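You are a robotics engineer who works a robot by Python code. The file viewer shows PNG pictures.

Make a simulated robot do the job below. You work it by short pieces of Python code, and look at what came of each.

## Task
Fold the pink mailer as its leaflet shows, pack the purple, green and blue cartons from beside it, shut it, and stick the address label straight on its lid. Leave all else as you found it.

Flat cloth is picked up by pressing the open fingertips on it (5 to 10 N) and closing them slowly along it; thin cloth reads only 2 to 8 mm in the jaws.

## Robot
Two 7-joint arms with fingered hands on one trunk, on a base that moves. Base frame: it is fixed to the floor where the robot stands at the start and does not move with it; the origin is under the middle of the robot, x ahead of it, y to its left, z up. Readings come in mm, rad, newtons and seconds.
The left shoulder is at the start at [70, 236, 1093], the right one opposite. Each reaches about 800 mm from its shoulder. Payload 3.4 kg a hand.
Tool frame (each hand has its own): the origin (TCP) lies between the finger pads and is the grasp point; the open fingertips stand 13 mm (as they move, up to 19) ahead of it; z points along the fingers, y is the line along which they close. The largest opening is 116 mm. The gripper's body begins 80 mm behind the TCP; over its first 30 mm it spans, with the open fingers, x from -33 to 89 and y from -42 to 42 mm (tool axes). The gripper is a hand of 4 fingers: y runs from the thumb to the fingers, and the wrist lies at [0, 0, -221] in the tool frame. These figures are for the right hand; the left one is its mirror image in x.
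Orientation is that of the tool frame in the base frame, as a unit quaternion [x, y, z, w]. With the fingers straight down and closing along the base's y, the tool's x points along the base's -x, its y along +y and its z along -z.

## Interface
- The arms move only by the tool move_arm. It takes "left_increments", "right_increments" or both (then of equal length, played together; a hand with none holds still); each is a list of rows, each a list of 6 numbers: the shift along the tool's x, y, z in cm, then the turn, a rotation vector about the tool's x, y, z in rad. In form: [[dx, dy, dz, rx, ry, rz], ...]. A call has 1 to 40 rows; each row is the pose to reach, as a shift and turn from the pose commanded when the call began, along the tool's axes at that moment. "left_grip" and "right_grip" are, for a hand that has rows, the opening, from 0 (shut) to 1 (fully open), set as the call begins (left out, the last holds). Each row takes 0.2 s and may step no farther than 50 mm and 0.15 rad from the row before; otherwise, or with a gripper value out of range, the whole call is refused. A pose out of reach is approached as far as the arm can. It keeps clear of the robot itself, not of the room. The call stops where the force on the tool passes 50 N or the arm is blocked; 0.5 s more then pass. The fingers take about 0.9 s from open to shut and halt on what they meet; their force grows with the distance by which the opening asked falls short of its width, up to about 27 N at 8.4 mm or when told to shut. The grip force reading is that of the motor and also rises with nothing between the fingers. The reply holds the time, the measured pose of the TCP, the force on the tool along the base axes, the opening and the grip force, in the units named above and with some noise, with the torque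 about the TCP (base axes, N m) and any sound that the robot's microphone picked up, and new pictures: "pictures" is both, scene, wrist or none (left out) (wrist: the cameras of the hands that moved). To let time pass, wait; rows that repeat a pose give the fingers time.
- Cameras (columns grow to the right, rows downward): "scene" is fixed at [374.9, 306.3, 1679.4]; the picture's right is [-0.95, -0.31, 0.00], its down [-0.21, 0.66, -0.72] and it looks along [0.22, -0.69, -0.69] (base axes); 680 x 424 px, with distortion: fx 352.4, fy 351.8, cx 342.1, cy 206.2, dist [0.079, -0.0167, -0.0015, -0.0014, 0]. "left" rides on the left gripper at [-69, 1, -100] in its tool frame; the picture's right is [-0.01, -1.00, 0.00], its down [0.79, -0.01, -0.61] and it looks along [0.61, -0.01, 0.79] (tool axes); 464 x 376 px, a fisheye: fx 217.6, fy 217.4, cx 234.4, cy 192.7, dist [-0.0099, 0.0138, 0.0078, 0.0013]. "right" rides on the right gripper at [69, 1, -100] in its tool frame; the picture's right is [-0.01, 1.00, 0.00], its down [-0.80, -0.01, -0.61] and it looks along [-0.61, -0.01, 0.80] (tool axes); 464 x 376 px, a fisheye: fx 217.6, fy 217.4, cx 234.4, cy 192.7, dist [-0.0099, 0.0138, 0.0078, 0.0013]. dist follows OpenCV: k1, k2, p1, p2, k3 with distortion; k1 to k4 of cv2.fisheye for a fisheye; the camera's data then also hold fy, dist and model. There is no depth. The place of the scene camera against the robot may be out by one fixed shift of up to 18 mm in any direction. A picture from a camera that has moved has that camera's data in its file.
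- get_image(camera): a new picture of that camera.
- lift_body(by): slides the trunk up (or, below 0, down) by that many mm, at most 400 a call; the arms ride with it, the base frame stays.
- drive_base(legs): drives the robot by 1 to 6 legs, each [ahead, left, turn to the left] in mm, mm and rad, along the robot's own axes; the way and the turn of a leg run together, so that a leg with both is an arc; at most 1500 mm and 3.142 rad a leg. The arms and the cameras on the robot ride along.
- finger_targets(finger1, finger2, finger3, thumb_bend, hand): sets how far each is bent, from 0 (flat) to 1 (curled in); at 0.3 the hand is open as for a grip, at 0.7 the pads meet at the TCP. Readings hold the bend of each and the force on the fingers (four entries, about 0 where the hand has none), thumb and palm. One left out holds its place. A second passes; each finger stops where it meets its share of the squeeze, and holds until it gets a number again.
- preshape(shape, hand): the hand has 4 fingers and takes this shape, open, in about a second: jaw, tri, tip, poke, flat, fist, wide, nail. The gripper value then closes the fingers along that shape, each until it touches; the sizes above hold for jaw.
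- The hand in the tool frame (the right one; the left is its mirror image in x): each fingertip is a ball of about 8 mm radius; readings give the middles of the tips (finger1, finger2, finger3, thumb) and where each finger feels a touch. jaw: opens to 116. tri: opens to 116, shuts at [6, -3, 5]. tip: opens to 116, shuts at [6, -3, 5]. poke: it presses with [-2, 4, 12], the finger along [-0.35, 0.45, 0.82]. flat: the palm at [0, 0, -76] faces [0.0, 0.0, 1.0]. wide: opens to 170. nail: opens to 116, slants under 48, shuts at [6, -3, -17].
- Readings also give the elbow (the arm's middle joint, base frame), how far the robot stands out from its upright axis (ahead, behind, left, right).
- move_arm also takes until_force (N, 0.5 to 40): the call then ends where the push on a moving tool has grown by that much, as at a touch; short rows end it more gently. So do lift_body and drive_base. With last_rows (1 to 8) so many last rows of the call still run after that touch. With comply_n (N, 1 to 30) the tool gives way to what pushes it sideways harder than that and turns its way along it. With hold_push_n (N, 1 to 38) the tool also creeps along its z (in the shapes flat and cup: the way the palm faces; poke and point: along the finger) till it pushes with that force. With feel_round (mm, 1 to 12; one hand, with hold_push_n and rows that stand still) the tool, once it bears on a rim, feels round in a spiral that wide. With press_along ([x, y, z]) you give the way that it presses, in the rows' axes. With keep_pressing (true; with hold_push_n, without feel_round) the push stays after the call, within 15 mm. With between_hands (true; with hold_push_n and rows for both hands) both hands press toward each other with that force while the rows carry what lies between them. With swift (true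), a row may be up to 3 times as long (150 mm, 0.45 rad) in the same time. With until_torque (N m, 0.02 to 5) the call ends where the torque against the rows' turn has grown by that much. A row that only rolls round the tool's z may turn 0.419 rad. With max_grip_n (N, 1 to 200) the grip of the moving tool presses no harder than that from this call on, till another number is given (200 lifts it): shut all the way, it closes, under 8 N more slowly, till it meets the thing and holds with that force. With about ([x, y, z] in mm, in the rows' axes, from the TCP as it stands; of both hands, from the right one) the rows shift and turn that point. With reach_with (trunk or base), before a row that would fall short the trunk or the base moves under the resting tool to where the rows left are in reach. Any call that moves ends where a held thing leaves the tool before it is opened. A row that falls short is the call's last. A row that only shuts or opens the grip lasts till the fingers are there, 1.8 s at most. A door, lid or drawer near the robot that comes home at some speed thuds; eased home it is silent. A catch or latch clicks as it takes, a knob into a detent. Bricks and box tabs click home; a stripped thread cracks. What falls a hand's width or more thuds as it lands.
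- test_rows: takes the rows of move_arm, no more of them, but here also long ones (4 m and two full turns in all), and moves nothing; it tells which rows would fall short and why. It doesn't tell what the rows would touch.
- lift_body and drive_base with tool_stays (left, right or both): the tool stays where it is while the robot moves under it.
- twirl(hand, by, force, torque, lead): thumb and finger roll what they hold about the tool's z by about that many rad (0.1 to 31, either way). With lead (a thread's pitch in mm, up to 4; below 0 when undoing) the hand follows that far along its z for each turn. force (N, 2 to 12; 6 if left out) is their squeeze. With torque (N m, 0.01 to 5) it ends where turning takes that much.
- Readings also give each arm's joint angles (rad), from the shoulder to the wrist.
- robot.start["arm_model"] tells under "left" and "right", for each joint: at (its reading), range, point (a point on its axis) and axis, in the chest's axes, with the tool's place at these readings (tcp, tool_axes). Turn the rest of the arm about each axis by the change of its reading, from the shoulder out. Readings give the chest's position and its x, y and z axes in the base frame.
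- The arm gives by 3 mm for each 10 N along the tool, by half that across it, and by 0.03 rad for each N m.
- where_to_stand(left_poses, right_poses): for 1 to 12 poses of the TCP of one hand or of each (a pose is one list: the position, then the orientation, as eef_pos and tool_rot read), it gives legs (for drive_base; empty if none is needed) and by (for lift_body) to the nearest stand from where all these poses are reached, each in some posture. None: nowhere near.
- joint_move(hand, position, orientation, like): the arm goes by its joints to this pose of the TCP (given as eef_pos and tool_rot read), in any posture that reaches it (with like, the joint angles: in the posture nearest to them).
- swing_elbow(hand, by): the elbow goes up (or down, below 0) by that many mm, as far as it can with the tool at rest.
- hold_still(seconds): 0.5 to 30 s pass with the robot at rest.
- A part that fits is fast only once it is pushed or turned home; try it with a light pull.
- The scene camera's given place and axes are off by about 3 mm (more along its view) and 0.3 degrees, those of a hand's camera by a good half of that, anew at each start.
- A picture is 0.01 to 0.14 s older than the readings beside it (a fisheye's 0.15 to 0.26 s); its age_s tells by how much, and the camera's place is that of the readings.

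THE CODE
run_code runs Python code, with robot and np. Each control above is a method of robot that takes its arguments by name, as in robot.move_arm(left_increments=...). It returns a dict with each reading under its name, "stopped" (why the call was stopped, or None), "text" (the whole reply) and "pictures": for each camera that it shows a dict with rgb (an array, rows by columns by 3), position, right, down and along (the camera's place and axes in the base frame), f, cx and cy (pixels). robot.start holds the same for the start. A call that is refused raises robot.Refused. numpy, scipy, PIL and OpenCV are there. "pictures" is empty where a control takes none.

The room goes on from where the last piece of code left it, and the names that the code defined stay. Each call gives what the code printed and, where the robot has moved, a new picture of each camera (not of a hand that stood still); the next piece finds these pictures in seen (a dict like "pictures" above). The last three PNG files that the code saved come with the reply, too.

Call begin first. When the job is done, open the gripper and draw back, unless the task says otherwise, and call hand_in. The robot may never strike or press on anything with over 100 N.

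Request:
begin()

```text
The code runs in /workdir/runs/start0.
time: 0.0
left_eef_pos: [412.5, -13.4, 1042.3]
left_tool_rot: [0.0, 1.0, 0.001, 0.0]
left_wrist_force: [-0.6, 0.2, -0.2]
left_torque: [0.01, -0.02, 0.02]
left_grip_width: 115.6
left_finger_force: 0.0
left_shape: jaw
left_bend: [0.3, 0.3, 0.3, 0.3]
left_finger forces: [0.0, 0.1, 0.0, 0.1, 0.1, 0.0]
left_fingertips: [[-19.1, 65.9, 5.2], [18.9, 66.4, 5.0], [19.2, -66.2, 4.8], [-19.1, -66.4, 4.8]]
left_joint angles: [1.723, 0.182, -1.208, 1.546, -1.422, 1.96, -0.15]
left_elbow: [342.1, 260.8, 1145.9]
right_eef_pos: [307.9, -364.8, 1072.3]
right_tool_rot: [0.0, 1.0, 0.0, -0.001]
right_wrist_force: [0.0, -0.7, -0.2]
right_torque: [0.0, 0.01, -0.01]
right_grip_width: 116.0
right_finger_force: 0.1
right_shape: jaw
right_bend: [0.3, 0.3, 0.3, 0.3]
right_finger forces: [0.1, 0.0, 0.0, 0.0, 0.1, 0.0]
right_fingertips: [[18.9, 66.1, 5.0], [-18.8, 66.2, 5.0], [-18.7, -66.2, 5.1], [19.0, -66.3, 5.0]]
right_joint angles: [0.475, 2.347, -0.126, 2.112, -0.757, 1.569, 1.868]
right_elbow: [8.2, -432.8, 1276.2]
trunk travel left (down, up): [-600.0, 340.0]
robot x, y, heading: [0.0, 2.4, 0.004]
stands out: [507.0, 263.0, 324.0, 509.0]
chest position: [3.0, -0.7, 1093.9]
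chest axes: [[1.0, 0.0, -0.002], [0.0, 1.0, 0.0013], [0.002, -0.0013, 1.0]]
at 0 s; pictures: scene, right, left
```

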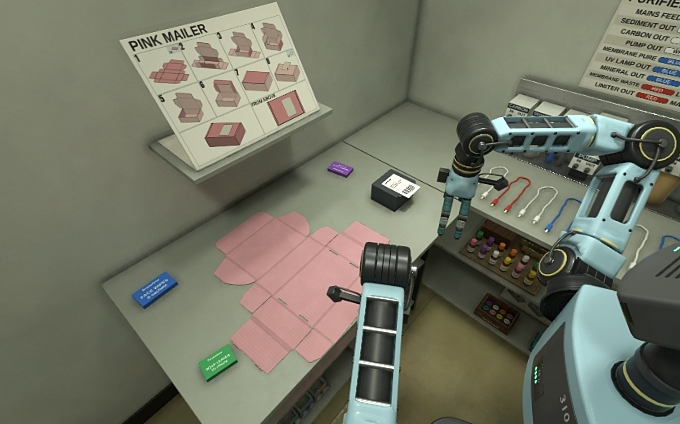

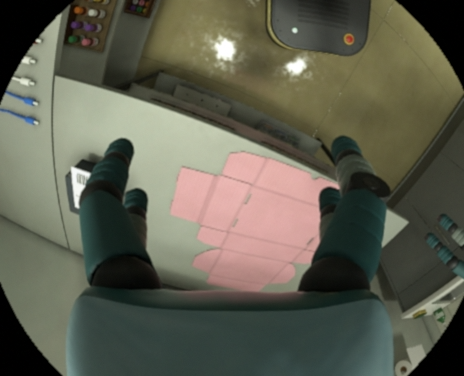

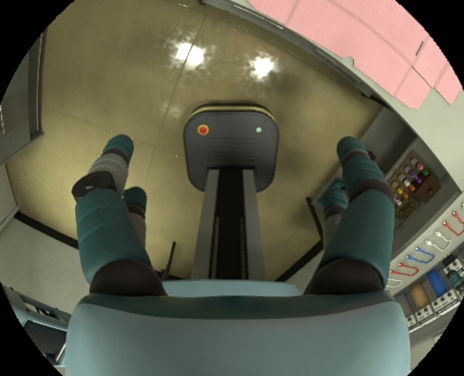

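```python
import cv2, os
from PIL import Image
print(os.getcwd())
st=robot.start
print(st.keys())
for k,v in st['pictures'].items():
    print(k,{a:(b if a!='rgb' else b.shape) for a,b in v.items()})
print(st['arm_model'])
def save(img,name,box=None,s=3):
    if box is not None:
        img=img[box[1]:box[3],box[0]:box[2]]
    im=cv2.resize(img,None,fx=s,fy=s,interpolation=cv2.INTER_CUBIC)
    Image.fromarray(im).save(name)
sc=st['pictures']['scene']['rgb']
save(sc,'leaf.png',(110,0,340,190),6)
save(sc,'table.png',(100,140,450,424),4)
```

```text
/workdir/runs/start0
dict_keys(['stopped', 'text', 'time', 'left_eef_pos', 'left_tool_rot', 'left_wrist_force', 'left_torque', 'left_grip_width', 'left_finger_force', 'left_shape', 'left_bend', 'left_finger forces', 'left_fingertips', 'left_joint angles', 'left_elbow', 'right_eef_pos', 'right_tool_rot', 'right_wrist_force', 'right_torque', 'right_grip_width', 'right_finger_force', 'right_shape', 'right_bend', 'right_finger forces', 'right_fingertips', 'right_joint angles', 'right_elbow', 'trunk travel left (down, up)', 'robot x, y, heading', 'stands out', 'chest position', 'chest axes', 'pictures', 'arm_model'])
scene {'position': array([ 374.9,  306.3, 1679.4]), 'right': array([-0.9521, -0.3058,  0.    ]), 'down': array([-0.2109,  0.6566, -0.7241]), 'along': array([ 0.2215, -0.6894, -0.6897]), 'f': 352.4, 'cx': 342.1, 'cy': 206.2, 'fy': 351.8, 'dist': array([ 0.079 , -0.0167, -0.0015, -0.0014,  0.    ]), 'model': 'radial', 'age_s': 0.029, 'rgb': (424, 680, 3)}
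right {'position': array([ 238.1, -364.6, 1173. ]), 'right': array([ 8.3e-03,  1.0e+00, -4.0e-04]), 'down': array([ 0.7948, -0.0063,  0.6068]), 'along': array([ 0.6068, -0.0053, -0.7949]), 'f': 217.6, 'cx': 234.4, 'cy': 192.7, 'fy': 217.4, 'dist': array([-0.0099,  0.0138,  0.0078,  0.0013]), 'model': 'fisheye', 'age_s': 0.194, 'rgb': (376, 464, 3)}
left {'position': array([ 479.4,  -13.6, 1141.3]), 'right': array([ 0.0076, -1.    , -0.0017]), 'down': array([-0.7959, -0.0071,  0.6053]), 'along': array([-0.6053, -0.0033, -0.796 ]), 'f': 217.6, 'cx': 234.4, 'cy': 192.7, 'fy': 217.4, 'dist': array([-0.0099,  0.0138,  0.0078,  0.0013]), 'model': 'fisheye', 'age_s': 0.238, 'rgb': (376, 464, 3)}
{'left': {'at': [1.72212, 0.18134, -1.20847, 1.54549, -1.42192, 1.95966, -0.14992], 'range': [[-1.15192, 2.96706], [-0.40143, 2.56563], [-2.56563, 2.56563], [0.03491, 2.51327], [-2.86234, 2.86234], [-2.00713, 2.00713], [-3.00197, 3.00197]], 'point': [[67.9, 170.6, 0.0], [67.9, 237.5, -0.1], [147.6, 252.3, 12.2], [336.9, 260.5, 51.7], [378.0, 177.5, 92.7], [406.3, -11.2, 171.3], [406.5, -11.3, 116.3]], 'axis': [[0.0, -1.0, 0.0013], [-0.1526, 0.0013, 0.9883], [-0.9721, -0.1806, -0.1499], [0.2059, -0.3497, -0.9139], [-0.1371, 0.9144, -0.3808], [0.9887, 0.1495, 0.0031], [-0.0034, 0.0013, 1.0]], 'slides': [False, False, False, False, False, False, False], 'tcp': [407.1, -11.5, -50.1], 'tool_axes': [[-1.0, -0.0001, -0.0034], [-0.0001, 1.0, -0.0013], [0.0034, -0.0013, -1.0]]}, 'right': {'at': [0.4749, 2.34712, -0.12479, 2.1122, -0.75765, 1.56992, 1.86803], 'range': [[-1.15192, 2.96706], [-0.40143, 2.56563], [-2.56563, 2.56563], [0.03491, 2.51327], [-2.86234, 2.86234], [-2.00713, 2.00713], [-3.00197, 3.00197]], 'point': [[67.8, -167.8, 0.4], [67.8, -234.7, 0.5], [41.5, -293.2, 51.7], [6.3, -432.1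, 181.8], [104.9, -422.4, 202.9], [302.2, -362.0, 203.2], [302.4, -362.1, 148.2]], 'axis': [[0.0, -1.0, 0.0013], [-0.8884, -0.0006, -0.459], [-0.3216, -0.7127, 0.6234], [-0.2143, 0.6961, 0.6852], [0.9561, 0.2929, 0.0015], [-0.2929, 0.9561, -0.0028], [0.0031, -0.0019, -1.0]], 'slides': [False, False, False, False, False, False, False], 'tcp': [302.9, -362.4, -18.3], 'tool_axes': [[-1.0, 0.0, -0.0031], [0.0, 1.0, -0.0019], [0.0031, -0.0019, -1.0]]}}
at 0 s; pictures: leaf.png, table.png
```

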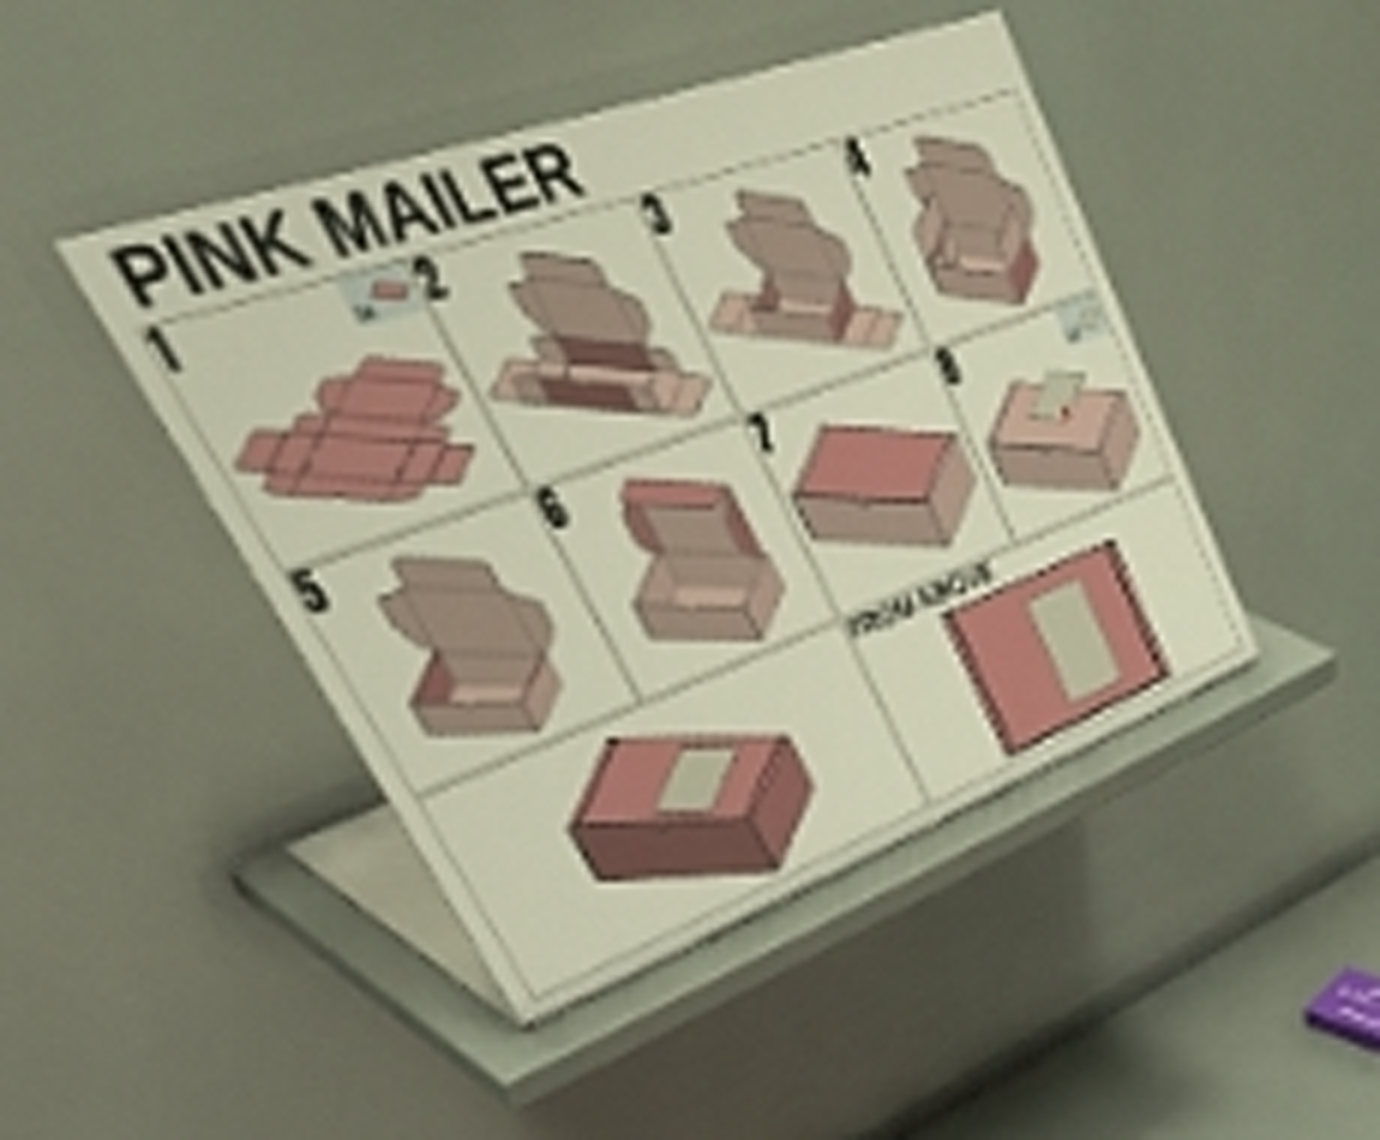

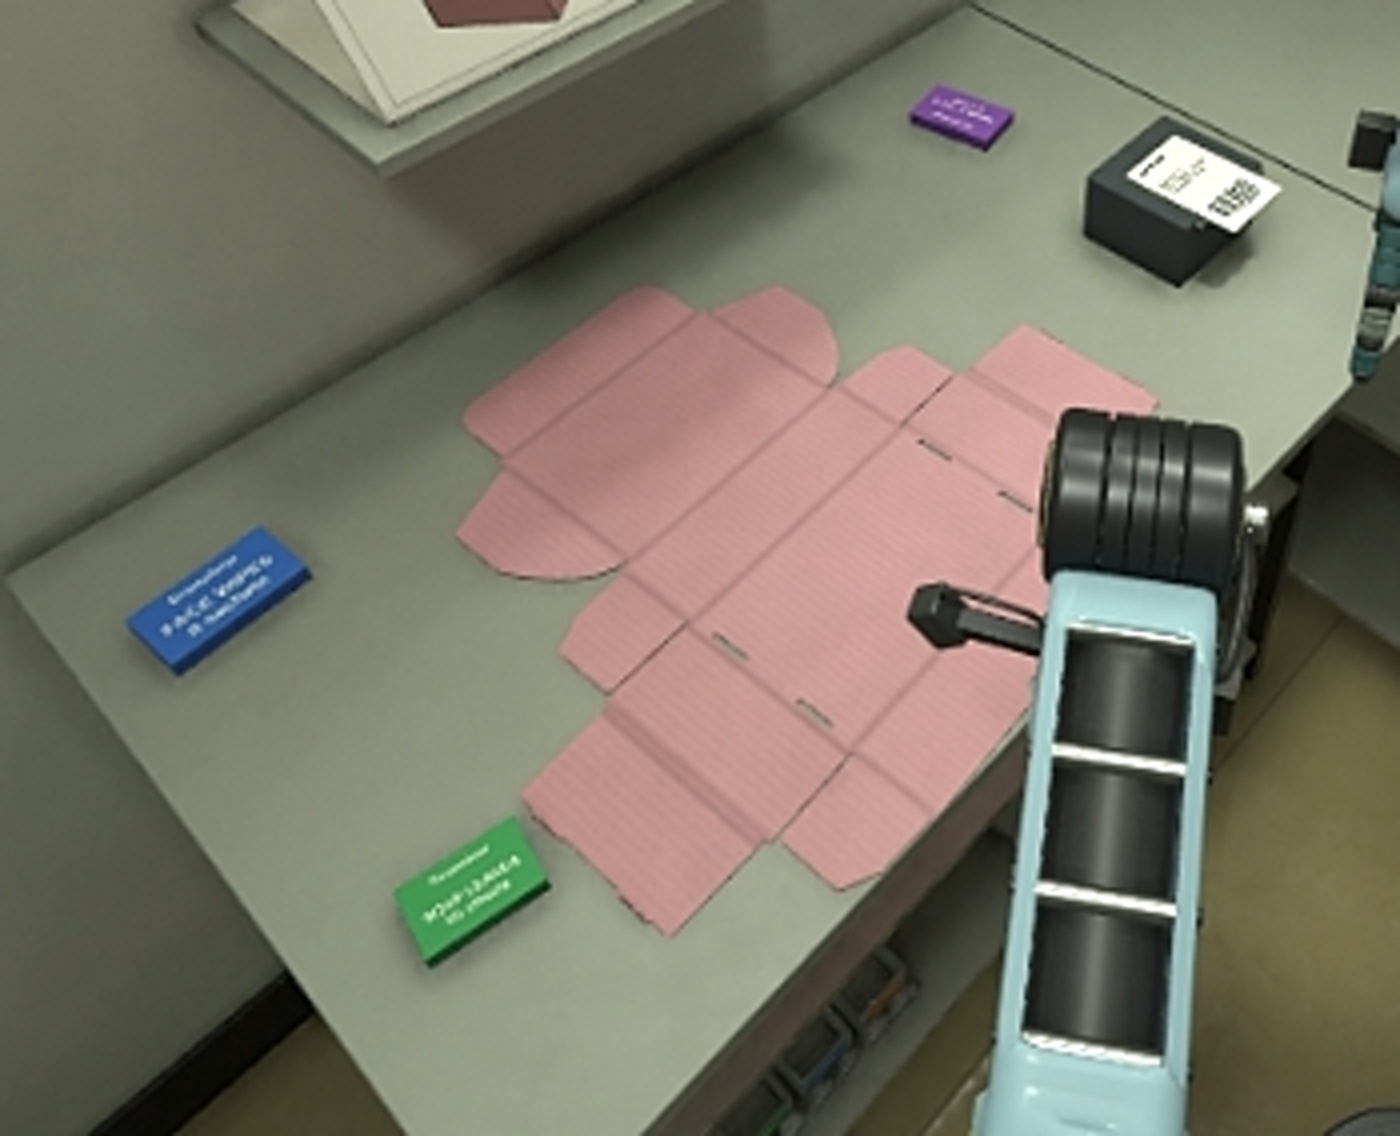

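```python
from scipy.spatial.transform import Rotation as Rot
np.set_printoptions(precision=1,suppress=True,linewidth=160)
def KD(c):
    K=np.array([[c['f'],0,c['cx']],[0,c['fy'],c['cy']],[0,0,1.]])
    return K,np.array(c['dist'],float)
def camR(c):
    M=np.array([c['right'],c['down'],c['along']],float)
    u,_,vt=np.linalg.svd(M); return u@vt
def ray(c,uv):
    K,D=KD(c); p=np.array(uv,float).reshape(-1,1,2)
    if c['model']=='fisheye':
        x=(p[:,0,0]-c['cx'])/c['f']; y=(p[:,0,1]-c['cy'])/c['fy']
        td=np.hypot(x,y); t=td.copy()
        for i in range(20):
            f=t*(1+D[0]*t**2+D[1]*t**4+D[2]*t**6+D[3]*t**8)-td
            df=1+3*D[0]*t**2+5*D[1]*t**4+7*D[2]*t**6+9*D[3]*t**8
            t=t-f/df
        s=np.sin(t)/np.maximum(td,1e-9)
        d=np.stack([x*s,y*s,np.cos(t)],1)
    else:
        n=cv2.undistortPoints(p,K,D).reshape(-1,2); d=np.c_[n,np.ones(len(n))]
    d=d@camR(c); d/=np.linalg.norm(d,axis=1)[:,None]
    return d if np.ndim(uv)>1 else d[0]
def proj(c,P):
    P0=np.array(P,float); X=(P0.reshape(-1,3)-c['position'])@camR(c).T
    K,D=KD(c)
    if c['model']=='fisheye':
        r=np.hypot(X[:,0],X[:,1]); t=np.arctan2(r,X[:,2])
        td=t*(1+D[0]*t**2+D[1]*t**4+D[2]*t**6+D[3]*t**8)
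        s=td/np.maximum(r,1e-9)
        uv=np.stack([c['cx']+c['f']*X[:,0]*s,c['cy']+c['fy']*X[:,1]*s],1)
    else:
        x=X[:,0]/X[:,2]; y=X[:,1]/X[:,2]; r2=x*x+y*y
        k=1+D[0]*r2+D[1]*r2**2+D[4]*r2**3
        xd=x*k+2*D[2]*x*y+D[3]*(r2+2*x*x); yd=y*k+D[2]*(r2+2*y*y)+2*D[3]*x*y
        uv=np.stack([c['cx']+c['f']*xd,c['cy']+c['fy']*yd],1)
    return uv if P0.ndim>1 else uv[0]
def onz(c,uv,z):
    d=ray(c,uv); o=np.array(c['position'],float)
    if d.ndim==1: return o+d*(z-o[2])/d[2]
    return o+d*((z-o[2])/d[:,2])[:,None]
def tri(obs):
    A=np.zeros((3,3));b=np.zeros(3)
    for c,uv in obs:
        d=ray(c,uv); M=np.eye(3)-np.outer(d,d); A+=M; b+=M@c['position']
    p=np.linalg.solve(A,b)
    res=[np.linalg.norm(np.cross(p-c['position'],ray(c,uv))) for c,uv in obs]
    return p,np.array(res)
P0=st['pictures']
save(P0['right']['rgb'],'r.png',(140,130,360,310),6)
save(P0['left']['rgb'],'l.png',(200,0,464,180),5)
```

```text
at 0 s; pictures: r.png, l.png
```

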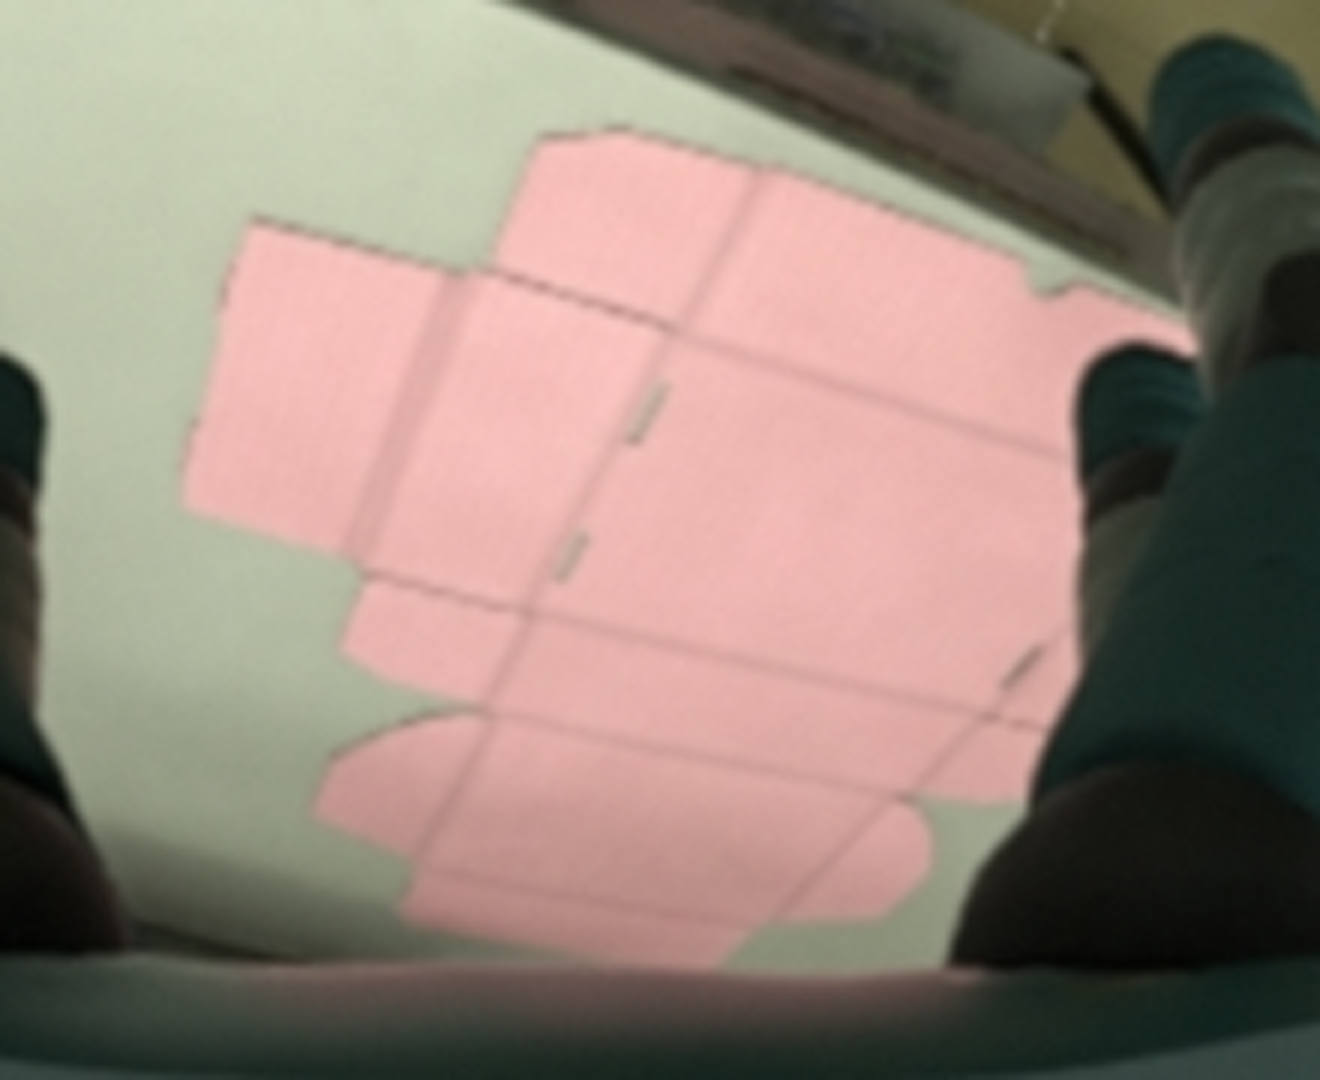

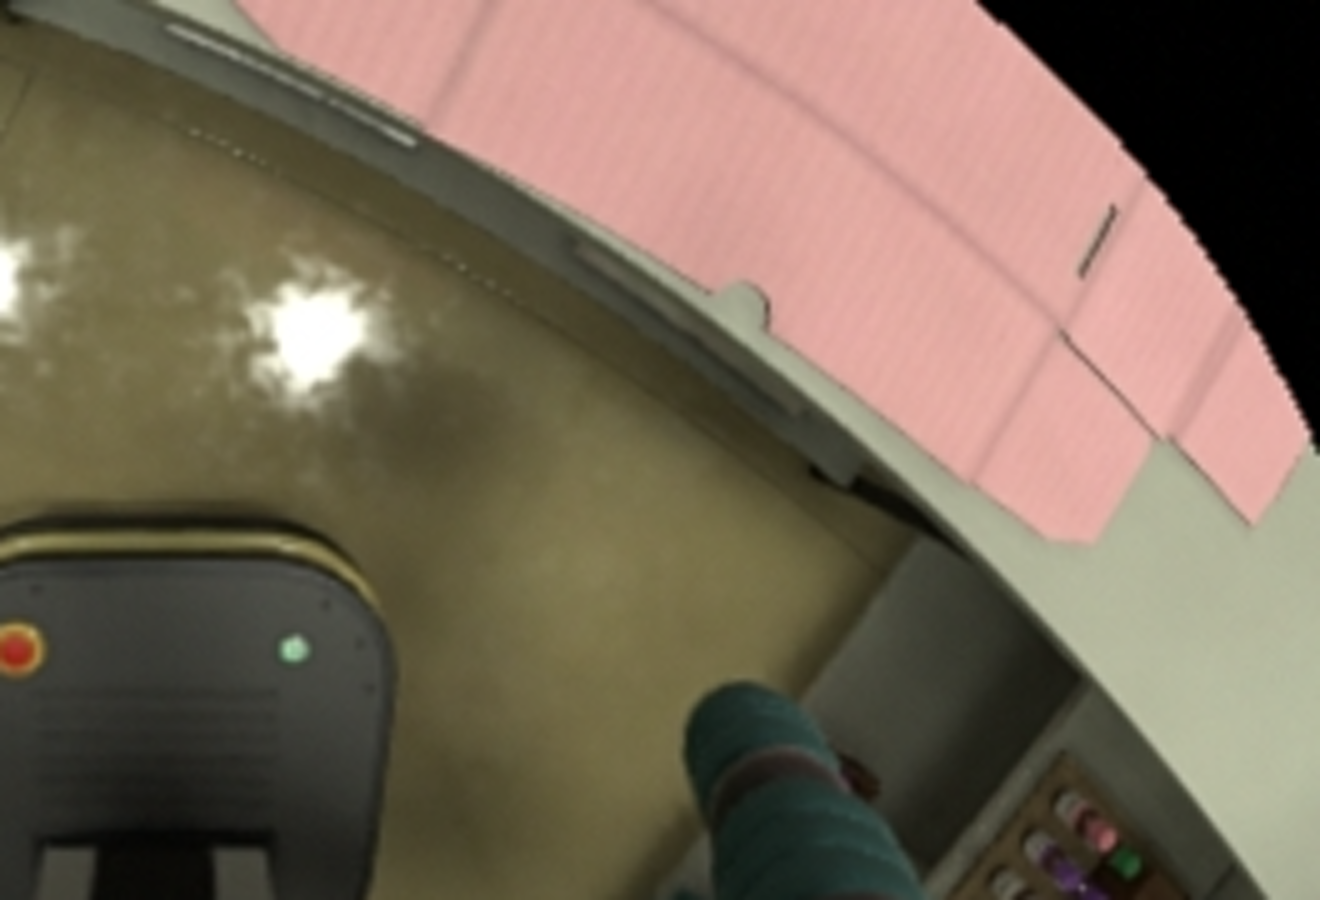

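```python
S,Rr,L=P0['scene'],P0['right'],P0['left']
def cr(x,y,box,s): return (box[0]+(x+.5)/s-.5,box[1]+(y+.5)/s-.5)
r=lambda x,y:cr(x,y,(140,130),6)
l=lambda x,y:cr(x,y,(200,0),5)
s=lambda x,y:cr(x,y,(100,140),4)
print('RF base corner',tri([(Rr,r(680,331)),(L,l(1060,330))]))
print('right inner front corner',tri([(Rr,r(252,217)),(L,l(1254,527))]),tri([(Rr,r(252,217)),(L,l(1254,527)),(S,s(1159,403))]))
print('right inner back corner',tri([(Rr,r(183,505)),(S,s(1025,323))]))
print('RB base corner',tri([(Rr,r(532,612)),(S,s(903,424))]))
print('LB base corner',tri([(Rr,r(990,717)),(S,s(688,623))]))
print('notch',tri([(Rr,r(1048,297)),(L,l(755,287))]))
```

```text
RF base corner (array([ 506.2, -328.8,  798. ]), array([2.5, 2.5]))
right inner front corner (array([ 457.9, -475.5,  797.6]), array([2.9, 2.9])) (array([ 459.2, -474.6,  795.1]), array([2.4, 4.6, 4.1]))
right inner back corner (array([ 591.6, -525.7,  793.5]), array([0.1, 0.1]))
RB base corner (array([ 653.8, -384.2,  793.9]), array([0.4, 0.4]))
LB base corner (array([ 736.5, -163. ,  795.9]), array([0.4, 0.4]))
notch (array([ 489.9, -195.5,  799.8]), array([2.6, 2.6]))
at 0 s; pictures: none, as the robot has not moved
```

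```python
def ortho(c,z,org,ex,ey,w,h,res=1.0,grid=50):
    # image: right = ex, up = ey ; org at the image centre
    ex=np.array(ex,float);ey=np.array(ey,float)
    nx,ny=int(w/res),int(h/res)
    a=(np.arange(nx)-nx/2)*res; b=-(np.arange(ny)-ny/2)*res
    A,B=np.meshgrid(a,b)
    P=np.array([org[0],org[1],z])+A[...,None]*ex+B[...,None]*ey
    uv=proj(c,P.reshape(-1,3)).reshape(ny,nx,2).astype(np.float32)
    im=cv2.remap(c['rgb'],uv[...,0],uv[...,1],cv2.INTER_CUBIC)
    if grid:
        for g in np.arange(-2000,2001,grid):
            x=int(g/res+nx/2); y=int(-g/res+ny/2)
            if 0<=x<nx:
                im[::6,x]=(0,0,255); cv2.putText(im,str(g),(x+2,12),0,0.4,(255,255,0),1)
            if 0<=y<ny:
                im[y,::6]=(0,0,255); cv2.putText(im,str(g),(2,y-2),0,0.4,(255,255,0),1)
    return im
im=ortho(S,796,(600,-300),(0,-1,0),(1,0,0),1500,1200,1.25,100)
Image.fromarray(im).save('o.png')
for n,p in dict(LF=(850,752),LB=(688,623),RB=(903,424),tblFL=(650,1136),tblFR=(1350,385),tblBL=(5,572),tblBR=(970,3),tblL=(410,1136)).items(): print(n,onz(S,s(*p),796))
```

```text
LF [ 591.  -107.2  796. ]
LB [ 736.8 -163.3  796. ]
RB [ 653.4 -383.   796. ]
tblFL [613.7 128.  796. ]
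tblFR [ 314.  -536.8  796. ]
tblBL [1220.4  -60.   796. ]
tblBR [ 790.1 -986.7  796. ]
tblL [737. 165. 796.]
at 0 s; pictures: o.png
```

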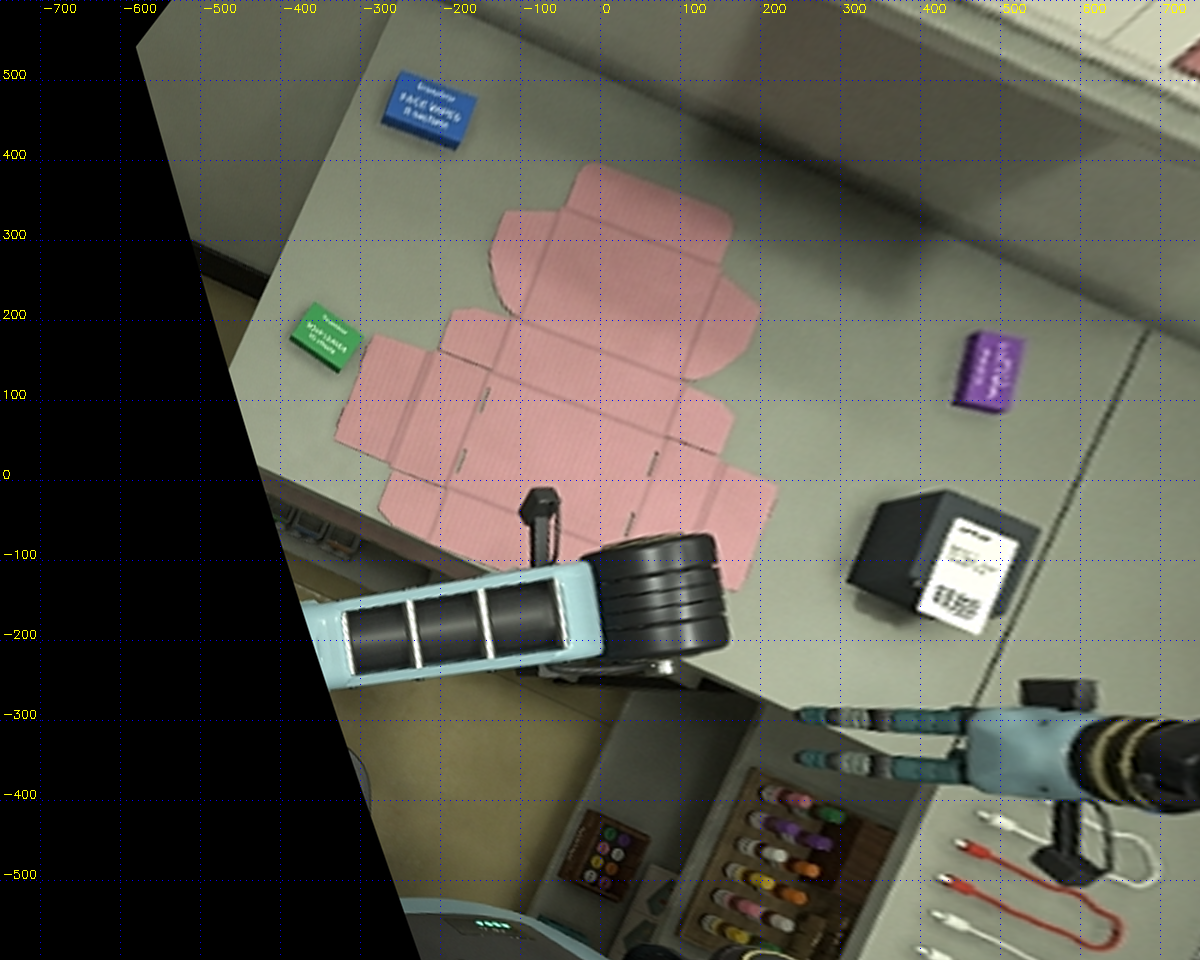

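```python
# base front from left cam
print('base front',onz(L,(231,104),250),onz(L,(231,104),150))
r1=robot.drive_base(legs=[[0,0,-0.4275],[170,28,0]])
print(r1['text'])
c=r1['pictures']['scene'];print({a:(b if a!='rgb' else b.shape) for a,b in c.items()})
```

```text
base front [259.6   0.2 250. ] [235.    1.7 150. ]
time: 3.2
left_eef_pos: [536.9, -227.4, 1040.8]
left_tool_rot: [0.211, 0.977, 0.002, -0.002]
left_wrist_force: [0.3, -0.4, 0.6]
left_torque: [-0.02, -0.02, 0.01]
left_grip_width: 115.6
left_finger_force: 0.0
left_shape: jaw
left_bend: [0.3, 0.3, 0.3, 0.3]
left_finger forces: [0.0, 0.1, 0.0, 0.1, 0.1, 0.0]
left_fingertips: [[-19.1, 65.9, 5.2], [18.9, 66.4, 5.0], [19.2, -66.2, 4.8], [-19.1, -66.4, 4.8]]
left_joint angles: [1.723, 0.18, -1.21, 1.543, -1.421, 1.96, -0.152]
left_elbow: [579.9, 51.0, 1144.5]
right_eef_pos: [296.8, -503.9, 1071.7]
right_tool_rot: [0.211, 0.977, 0.001, -0.001]
right_wrist_force: [-0.3, -0.4, 0.0]
right_torque: [0.0, 0.01, 0.0]
right_grip_width: 116.0
right_finger_force: 0.0
right_shape: jaw
right_bend: [0.3, 0.3, 0.3, 0.3]
right_finger forces: [0.1, 0.0, 0.1, 0.0, 0.0, 0.0]
right_fingertips: [[18.9, 66.1, 5.0], [-18.8, 66.2, 5.0], [-18.7, -66.2, 5.1], [19.0, -66.3, 5.0]]
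right_joint angles: [0.471, 2.347, -0.122, 2.11, -0.756, 1.571, 1.869]
right_elbow: [-4.0, -438.5, 1274.6]
trunk travel left (down, up): [-600.0, 340.0]
robot x, y, heading: [169.3, -45.8, -0.426]
stands out: [509.0, 263.0, 324.0, 509.0]
chest position: [169.6, -47.5, 1092.8]
chest axes: [[0.9105, -0.4136, -0.0033], [0.4136, 0.9105, 0.0011], [0.0025, -0.0024, 1.0]]
{'position': array([ 374.9,  306.3, 1679.4]), 'right': array([-1. , -0.3,  0. ]), 'down': array([-0.2,  0.7, -0.7]), 'along': array([ 0.2, -0.7, -0.7]), 'f': 352.4, 'cx': 342.1, 'cy': 206.2, 'fy': 351.8, 'dist': array([ 0.1, -0. , -0. , -0. ,  0. ]), 'model': 'radial', 'age_s': 0.043, 'rgb': (424, 680, 3)}
at 3 s; pictures: scene, right, left
```

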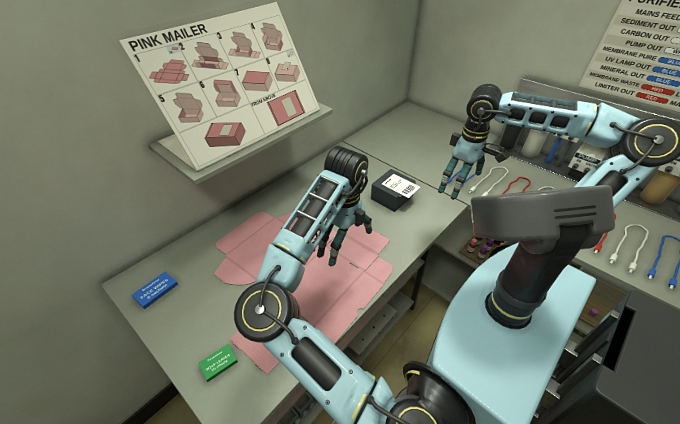

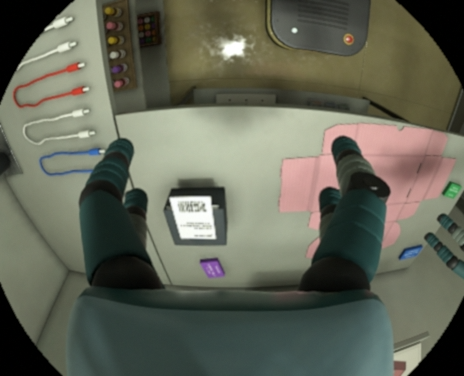

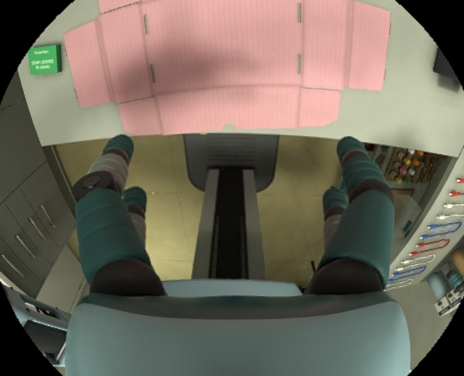

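```python
TH=-0.4245
RW=Rot.from_euler('z',TH).as_matrix(); OW=np.array([169.3,-45.8,0.])
toW=lambda p:(np.array(p,float)-OW)@RW
toB=lambda p:np.array(p,float)@RW.T+OW
def camW(c):
    d=dict(c); d['position']=toW(c['position'])
    for k in('right','down','along'): d[k]=np.array(c[k])@RW
    return d
U=lambda v:np.array(v,float)/np.linalg.norm(v)
def RT(z,y):
    z=U(z); y=np.array(y,float); y=U(y-z*(y@z)); return np.stack([np.cross(y,z),y,z],1)
def RA(ax,deg): return Rot.from_rotvec(U(ax)*np.radians(deg)).as_matrix()
HN={'L':'left','R':'right'}
G={'last':r1,'cmd':{}}
def meas(h,r=None):
    r=r or G['last']; n=HN[h]
    return toW(r[n+'_eef_pos']), RW.T@Rot.from_quat(r[n+'_tool_rot']).as_matrix()
def force(h,r=None):
    r=r or G['last']; return np.array(r[HN[h]+'_wrist_force'])@RW
def tips(h,r=None):
    r=r or G['last']; p,R=meas(h,r); return p+np.array(r[HN[h]+'_fingertips'])@R.T
def sync(hs='LR'):
    for h in hs: G['cmd'][h]=meas(h)
sync()
def upd(r):
    G['last']=r
    for ln in r['text'].split('\n'):
        if any(w in ln.lower() for w in('sound','click','thud','heard','short','stopp')): print('   !!',ln)
    return r
def status(hs='LR'):
    r=G['last']
    for h in hs:
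        p,R=meas(h); n=HN[h]
        print(h,'p',p,'z',np.round(R[:,2],2).tolist(),'y',np.round(R[:,1],2).tolist(),'F',force(h),'w',r[n+'_grip_width'],'ff',r[n+'_finger forces'],'q',np.round(r[n+'_joint angles'],2).tolist(),'elb',toW(r[n+'_elbow']),'err',p-G['cmd'][h][0])
def interp(a,b,t):
    rv=Rot.from_matrix(a[1].T@b[1]).as_rotvec()
    return a[0]+(b[0]-a[0])*t, a[1]@Rot.from_rotvec(rv*t).as_matrix()
def dist(a,b): return np.linalg.norm(a[0]-b[0]), np.linalg.norm(Rot.from_matrix(a[1].T@b[1]).as_rotvec())
def rowsof(base,ps):
    return [list(map(float,np.r_[base[1].T@(p-base[0])/10,Rot.from_matrix(base[1].T@R).as_rotvec()])) for p,R in ps]
def norm_wp(h,w):
    if w is None: return None
    if isinstance(w,tuple) or (not isinstance(w[0],(tuple,list,np.ndarray))): w=[w]
    out=[];Rp=G['cmd'][h][1]
    for x in w:
        if isinstance(x,tuple) and len(x)==2: p,Rp=np.array(x[0],float),x[1]
        else: p=np.array(x,float)
        out.append((p,Rp))
    return out
def plan(L=None,R=None,step=30,rstep=0.13):
    W={h:norm_wp(h,w) for h,w in(('L',L),('R',R)) if w is not None}
    n=max(len(w) for w in W.values())
    for h in W: W[h]=[G['cmd'][h]]+W[h]+[W[h][-1]]*(n-len(W[h]))
    out={h:[] for h in W}
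    for i in range(n):
        k=1
        for h in W:
            d,a=dist(W[h][i],W[h][i+1]); k=max(k,int(np.ceil(d/step-1e-6)),int(np.ceil(a/rstep-1e-6)))
        for h in W: out[h]+=[interp(W[h][i],W[h][i+1],(j+1)/k) for j in range(k)]
    return out
def go(L=None,R=None,step=30,rstep=0.13,gl=None,gr=None,hold=0,**kw):
    P=plan(L,R,step,rstep)
    for h in P: P[h]+=[P[h][-1]]*hold
    n=len(next(iter(P.values())))
    for i in range(0,n,40):
        a=dict(kw)
        for h in P: a[HN[h]+'_increments']=rowsof(G['cmd'][h],P[h][i:i+40])
        if i==0:
            if gl is not None: a['left_grip']=gl
            if gr is not None: a['right_grip']=gr
        r=upd(robot.move_arm(**a))
        for h in P:
            G['cmd'][h]=P[h][i:i+40][-1]
            d,an=dist(G['cmd'][h],meas(h))
            if r['stopped'] or d>8 or an>0.08 or 'hold_push_n' in kw or 'comply_n' in kw:
                if not r['stopped'] and (d>8 or an>0.08): print('   off',h,round(d,1),round(an,3))
                sync(h)
        if r['stopped']: print('   STOP',r['stopped']); break
    return r
def test(L=None,R=None):
    P=plan(L,R,1e4,10)
    r=robot.test_rows(**{HN[h]+'_increments':rowsof(G['cmd'][h],P[h]) for h in P})
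    print(r['text'])
def jm(h,p,R,like=None):
    a=dict(hand=HN[h],position=toB(p).tolist(),orientation=Rot.from_matrix(RW@R).as_quat().tolist())
    if like is not None: a['like']=list(map(float,like))
    r=upd(robot.joint_move(**a)); sync(h); return r
def pic(n):
    r=robot.get_image(camera=n); return camW(r['pictures'][n])
def shape(h,s): return upd(robot.preshape(shape=s,hand=HN[h]))
DOWN=RT((0,0,-1),(0,1,0))
status()
S0=camW(S)
for n,p in dict(LF=(850,752),LB=(688,623),RB=(903,424),tblFL=(650,1136),tblFR=(1350,385),tblBL=(5,572),tblBR=(970,3),tblL=(410,1136),green=(470,880),blue=(220,595),purple=(962,112)).items(): print(n,onz(S0,s(*p),796))
Lf=camW(r1['pictures']['left'])
lf=lambda x,y:cr(x,y,(110,0),6)
print('shelf corner rays',S0['position'],ray(S0,lf(510,1085)),ray(S0,lf(235,875)),ray(S0,lf(1335,650)))
print(robot.test_rows(left_increments=[[0,0,0,0,0,1.5]])['text'])
```

```text
L p [ 409.8  -14.1 1040.8] z [-0.0, 0.0, -1.0] y [0.0, 1.0, 0.0] F [ 0.4 -0.2  0.6] w 115.6 ff [0.0, 0.1, 0.0, 0.1, 0.1, 0.0] q [1.72, 0.18, -1.21, 1.54, -1.42, 1.96, -0.15] elb [ 334.3  257.3 1144.5] err [0. 0. 0.]
R p [ 304.9 -364.9 1071.7] z [-0.0, 0.0, -1.0] y [0.0, 1.0, 0.0] F [-0.1 -0.5  0. ] w 116.0 ff [0.1, 0.0, 0.1, 0.0, 0.0, 0.0] q [0.47, 2.35, -0.12, 2.11, -0.76, 1.57, 1.87] elb [   3.8 -429.2 1274.6] err [0. 0. 0.]
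LF [409.6 117.7 796. ]
LB [565.5 126.7 796. ]
RB [ 580.  -107.9  796. ]
tblFL [333.4 341.4 796. ]
tblFR [ 334.  -387.9  796. ]
tblBL [963.6 420.  796. ]
tblBR [ 953.2 -601.8  796. ]
tblL [430.5 425.9 796. ]
green [524.4 329.4 796. ]
blue [832.5 331.1 796. ]
purple [ 824.7 -447.3  796. ]
Traceback (most recent call last):
  File "code6", line 96, in <module>
    Lf=camW(r1['pictures']['left'])
            ~~~~~~~~~~~~~~^^^^^^^^
KeyError: 'left'
at 3 s; pictures: none, as the robot has not moved
```

```python
from scipy.optimize import least_squares
AM=st['arm_model']
def chest(r=None):
    r=r or G['last']; return toW(r['chest position']), RW.T@np.array(r['chest axes']).T
def fk(h,q,full=False,ch=None):
    m=AM[HN[h]]; R=np.eye(3); t=np.zeros(3); pts=[]
    for i in range(7):
        pt=np.array(m['point'][i]); pts.append(R@pt+t)
        Ri=Rot.from_rotvec(U(m['axis'][i])*(q[i]-m['at'][i])).as_matrix()
        t=R@(pt-Ri@pt)+t; R=R@Ri
    c,C=ch or chest()
    p=C@(R@np.array(m['tcp'])+t)+c; Rt=C@R@np.array(m['tool_axes']).T
    if full: return p,Rt,np.array(pts)@C.T+c
    return p,Rt
def qnow(h): return np.array(G['last'][HN[h]+'_joint angles'])
def ik(h,p,R,q0=None,w=3.0,margin=0.05,ch=None,elb=None):
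    m=AM[HN[h]]; rg=np.array(m['range']); q0=qnow(h) if q0 is None else np.array(q0)
    def f(q):
        a,B,pts=fk(h,q,True,ch)
        e=[a-p,200*Rot.from_matrix(R.T@B).as_rotvec(),w*0.1*(q-q0)]
        if elb is not None: e.append([0.02*(pts[3][2]-elb)])
        return np.concatenate(e)
    s=least_squares(f,np.clip(q0,rg[:,0]+margin+1e-3,rg[:,1]-margin-1e-3),bounds=(rg[:,0]+margin,rg[:,1]-margin))
    return s.x,np.linalg.norm(s.fun[:6])
def iks(h,p,R,n=12,ch=None):
    rg=np.array(AM[HN[h]]['range']); rs=np.random.RandomState(0); out=[]
    for i in range(n):
        q,e=ik(h,np.array(p,float),R,rs.uniform(rg[:,0],rg[:,1])*0.8,w=0.3,ch=ch)
        if e<2:
            mg=np.minimum(q-rg[:,0],rg[:,1]-q).min()
            out.append((round(mg,2),np.round(q,2).tolist(),np.round(fk(h,q,True,ch)[2][3]).tolist()))
    return sorted(out,reverse=True)
for h in 'LR':
    p,R=fk(h,qnow(h)); print(p,meas(h)[0],dist((p,R),meas(h)))
DL=RT((0,0,-1),(0,-1,0))
for o in iks('L',(420,150,950),DL): print(o)
print()
for o in iks('R',(420,-150,950),DOWN): print(o)
```

```text
[ 408.   -13.8 1041.2] [ 409.8  -14.1 1040.8] (np.float64(1.8476097573999464), np.float64(0.004669259461449457))
[ 303.4 -364.1 1073.2] [ 304.9 -364.9 1071.7] (np.float64(2.2854146521992202), np.float64(0.0021768706660559418))
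(np.float64(0.31), [2.0, 0.8, -1.8, 1.96, -1.27, 1.53, 2.7], [264.0, 412.0, 1174.0])
(np.float64(0.05), [1.35, 0.73, -1.07, 1.96, 1.55, -1.96, -0.39], [287.0, 400.0, 1058.0])
(np.float64(0.05), [1.35, 0.73, -1.07, 1.96, 1.55, -1.96, -0.39], [287.0, 400.0, 1058.0])
(np.float64(0.05), [1.35, 0.73, -1.07, 1.96, -1.59, 1.96, 2.75], [287.0, 400.0, 1058.0])

(np.float64(0.31), [2.0, 0.79, -1.81, 1.96, -1.27, 1.53, 2.69], [264.0, -412.0, 1175.0])
(np.float64(0.05), [1.35, 0.73, -1.07, 1.96, 1.54, -1.96, -0.39], [287.0, -399.0, 1058.0])
(np.float64(0.05), [1.35, 0.73, -1.07, 1.96, 1.54, -1.96, -0.39], [287.0, -399.0, 1058.0])
(np.float64(0.05), [1.35, 0.73, -1.07, 1.96, -1.6, 1.96, 2.75], [287.0, -400.0, 1058.0])
at 3 s; pictures: none, as the robot has not moved
```

```python
lf=lambda x,y:cr(x,y,(110,0),6)
d=ray(S0,lf(235,875)); p=S0['position']+d*(962-S0['position'][0])/d[0]; print('shelf back-left',p)
print('front-left',onz(S0,lf(510,1085),p[2]),'front right',onz(S0,lf(1335,650),p[2]))
a=np.radians(25)
go(L=((590,40,1010),RT((np.sin(a),0,-np.cos(a)),(0,1,0))),R=((330,-230,1000),DOWN))
status()
```

```text
shelf back-left [ 962.   152.4 1135.4]
front-left [ 746.2  151.9 1135.4] front right [ 748.9 -329.  1135.4]
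L p [ 586.2   38.6 1011.3] z [0.42, 0.0, -0.91] y [0.0, 1.0, 0.0] F [ 0.5 -0.2  0.6] w 115.6 ff [0.1, 0.1, 0.0, 0.0, 0.1, 0.1] q [1.81, 0.31, -1.52, 1.38, -1.75, 1.52, -0.5] elb [ 327.6  291.4 1159.4] err [-3.8 -1.4  1.3]
R p [ 330.5 -230.9 1002.2] z [-0.0, 0.0, -1.0] y [0.0, 1.0, 0.0] F [ 0.   0.4 -0.3] w 116.0 ff [0.0, 0.1, 0.0, 0.0, 0.0, 0.1] q [-0.05, 2.34, 0.4, 2.29, -0.79, 1.28, 2.35] elb [ 101.5 -424.8 1290.1] err [ 0.5 -0.9  2.2]
at 6 s; pictures: scene, right, left
```

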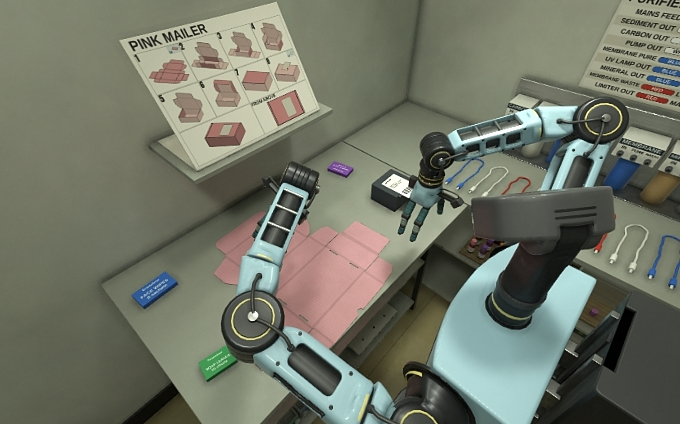

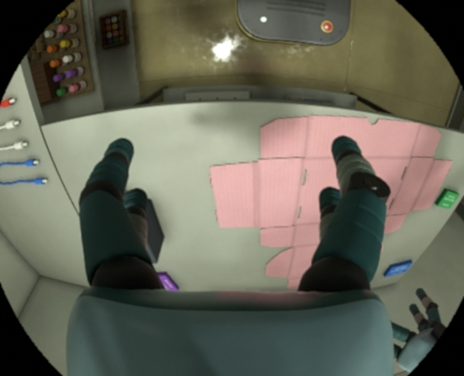

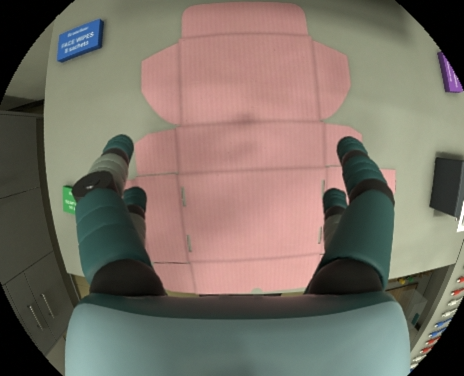

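```python
cL=pic('left'); cR=pic('right'); cS=pic('scene')
def top(c,name,z=796,org=(580,0),w=760,h=620,res=0.6,grid=50):
    im=ortho(c,z,org,(0,-1,0),(1,0,0),w,h,res,0)
    ny,nx=im.shape[:2]
    if grid:
      for g in np.arange(-2000,2001,grid):
        x=int(round((org[1]-g)/res+nx/2)); y=int(round((org[0]-g)/res+ny/2))
        if 0<=x<nx: im[::8,x]=(0,0,255); cv2.putText(im,str(g),(x+2,12),0,0.4,(255,255,0),1)
        if 0<=y<ny: im[y,::8]=(0,0,255); cv2.putText(im,str(g),(2,y-2),0,0.4,(255,255,0),1)
    if name: Image.fromarray(im).save(name)
    return im
top(cL,'a.png');top(cS,'b.png');top(cR,'c.png');
```

```text
at 6 s; pictures: a.png, b.png, c.png
```

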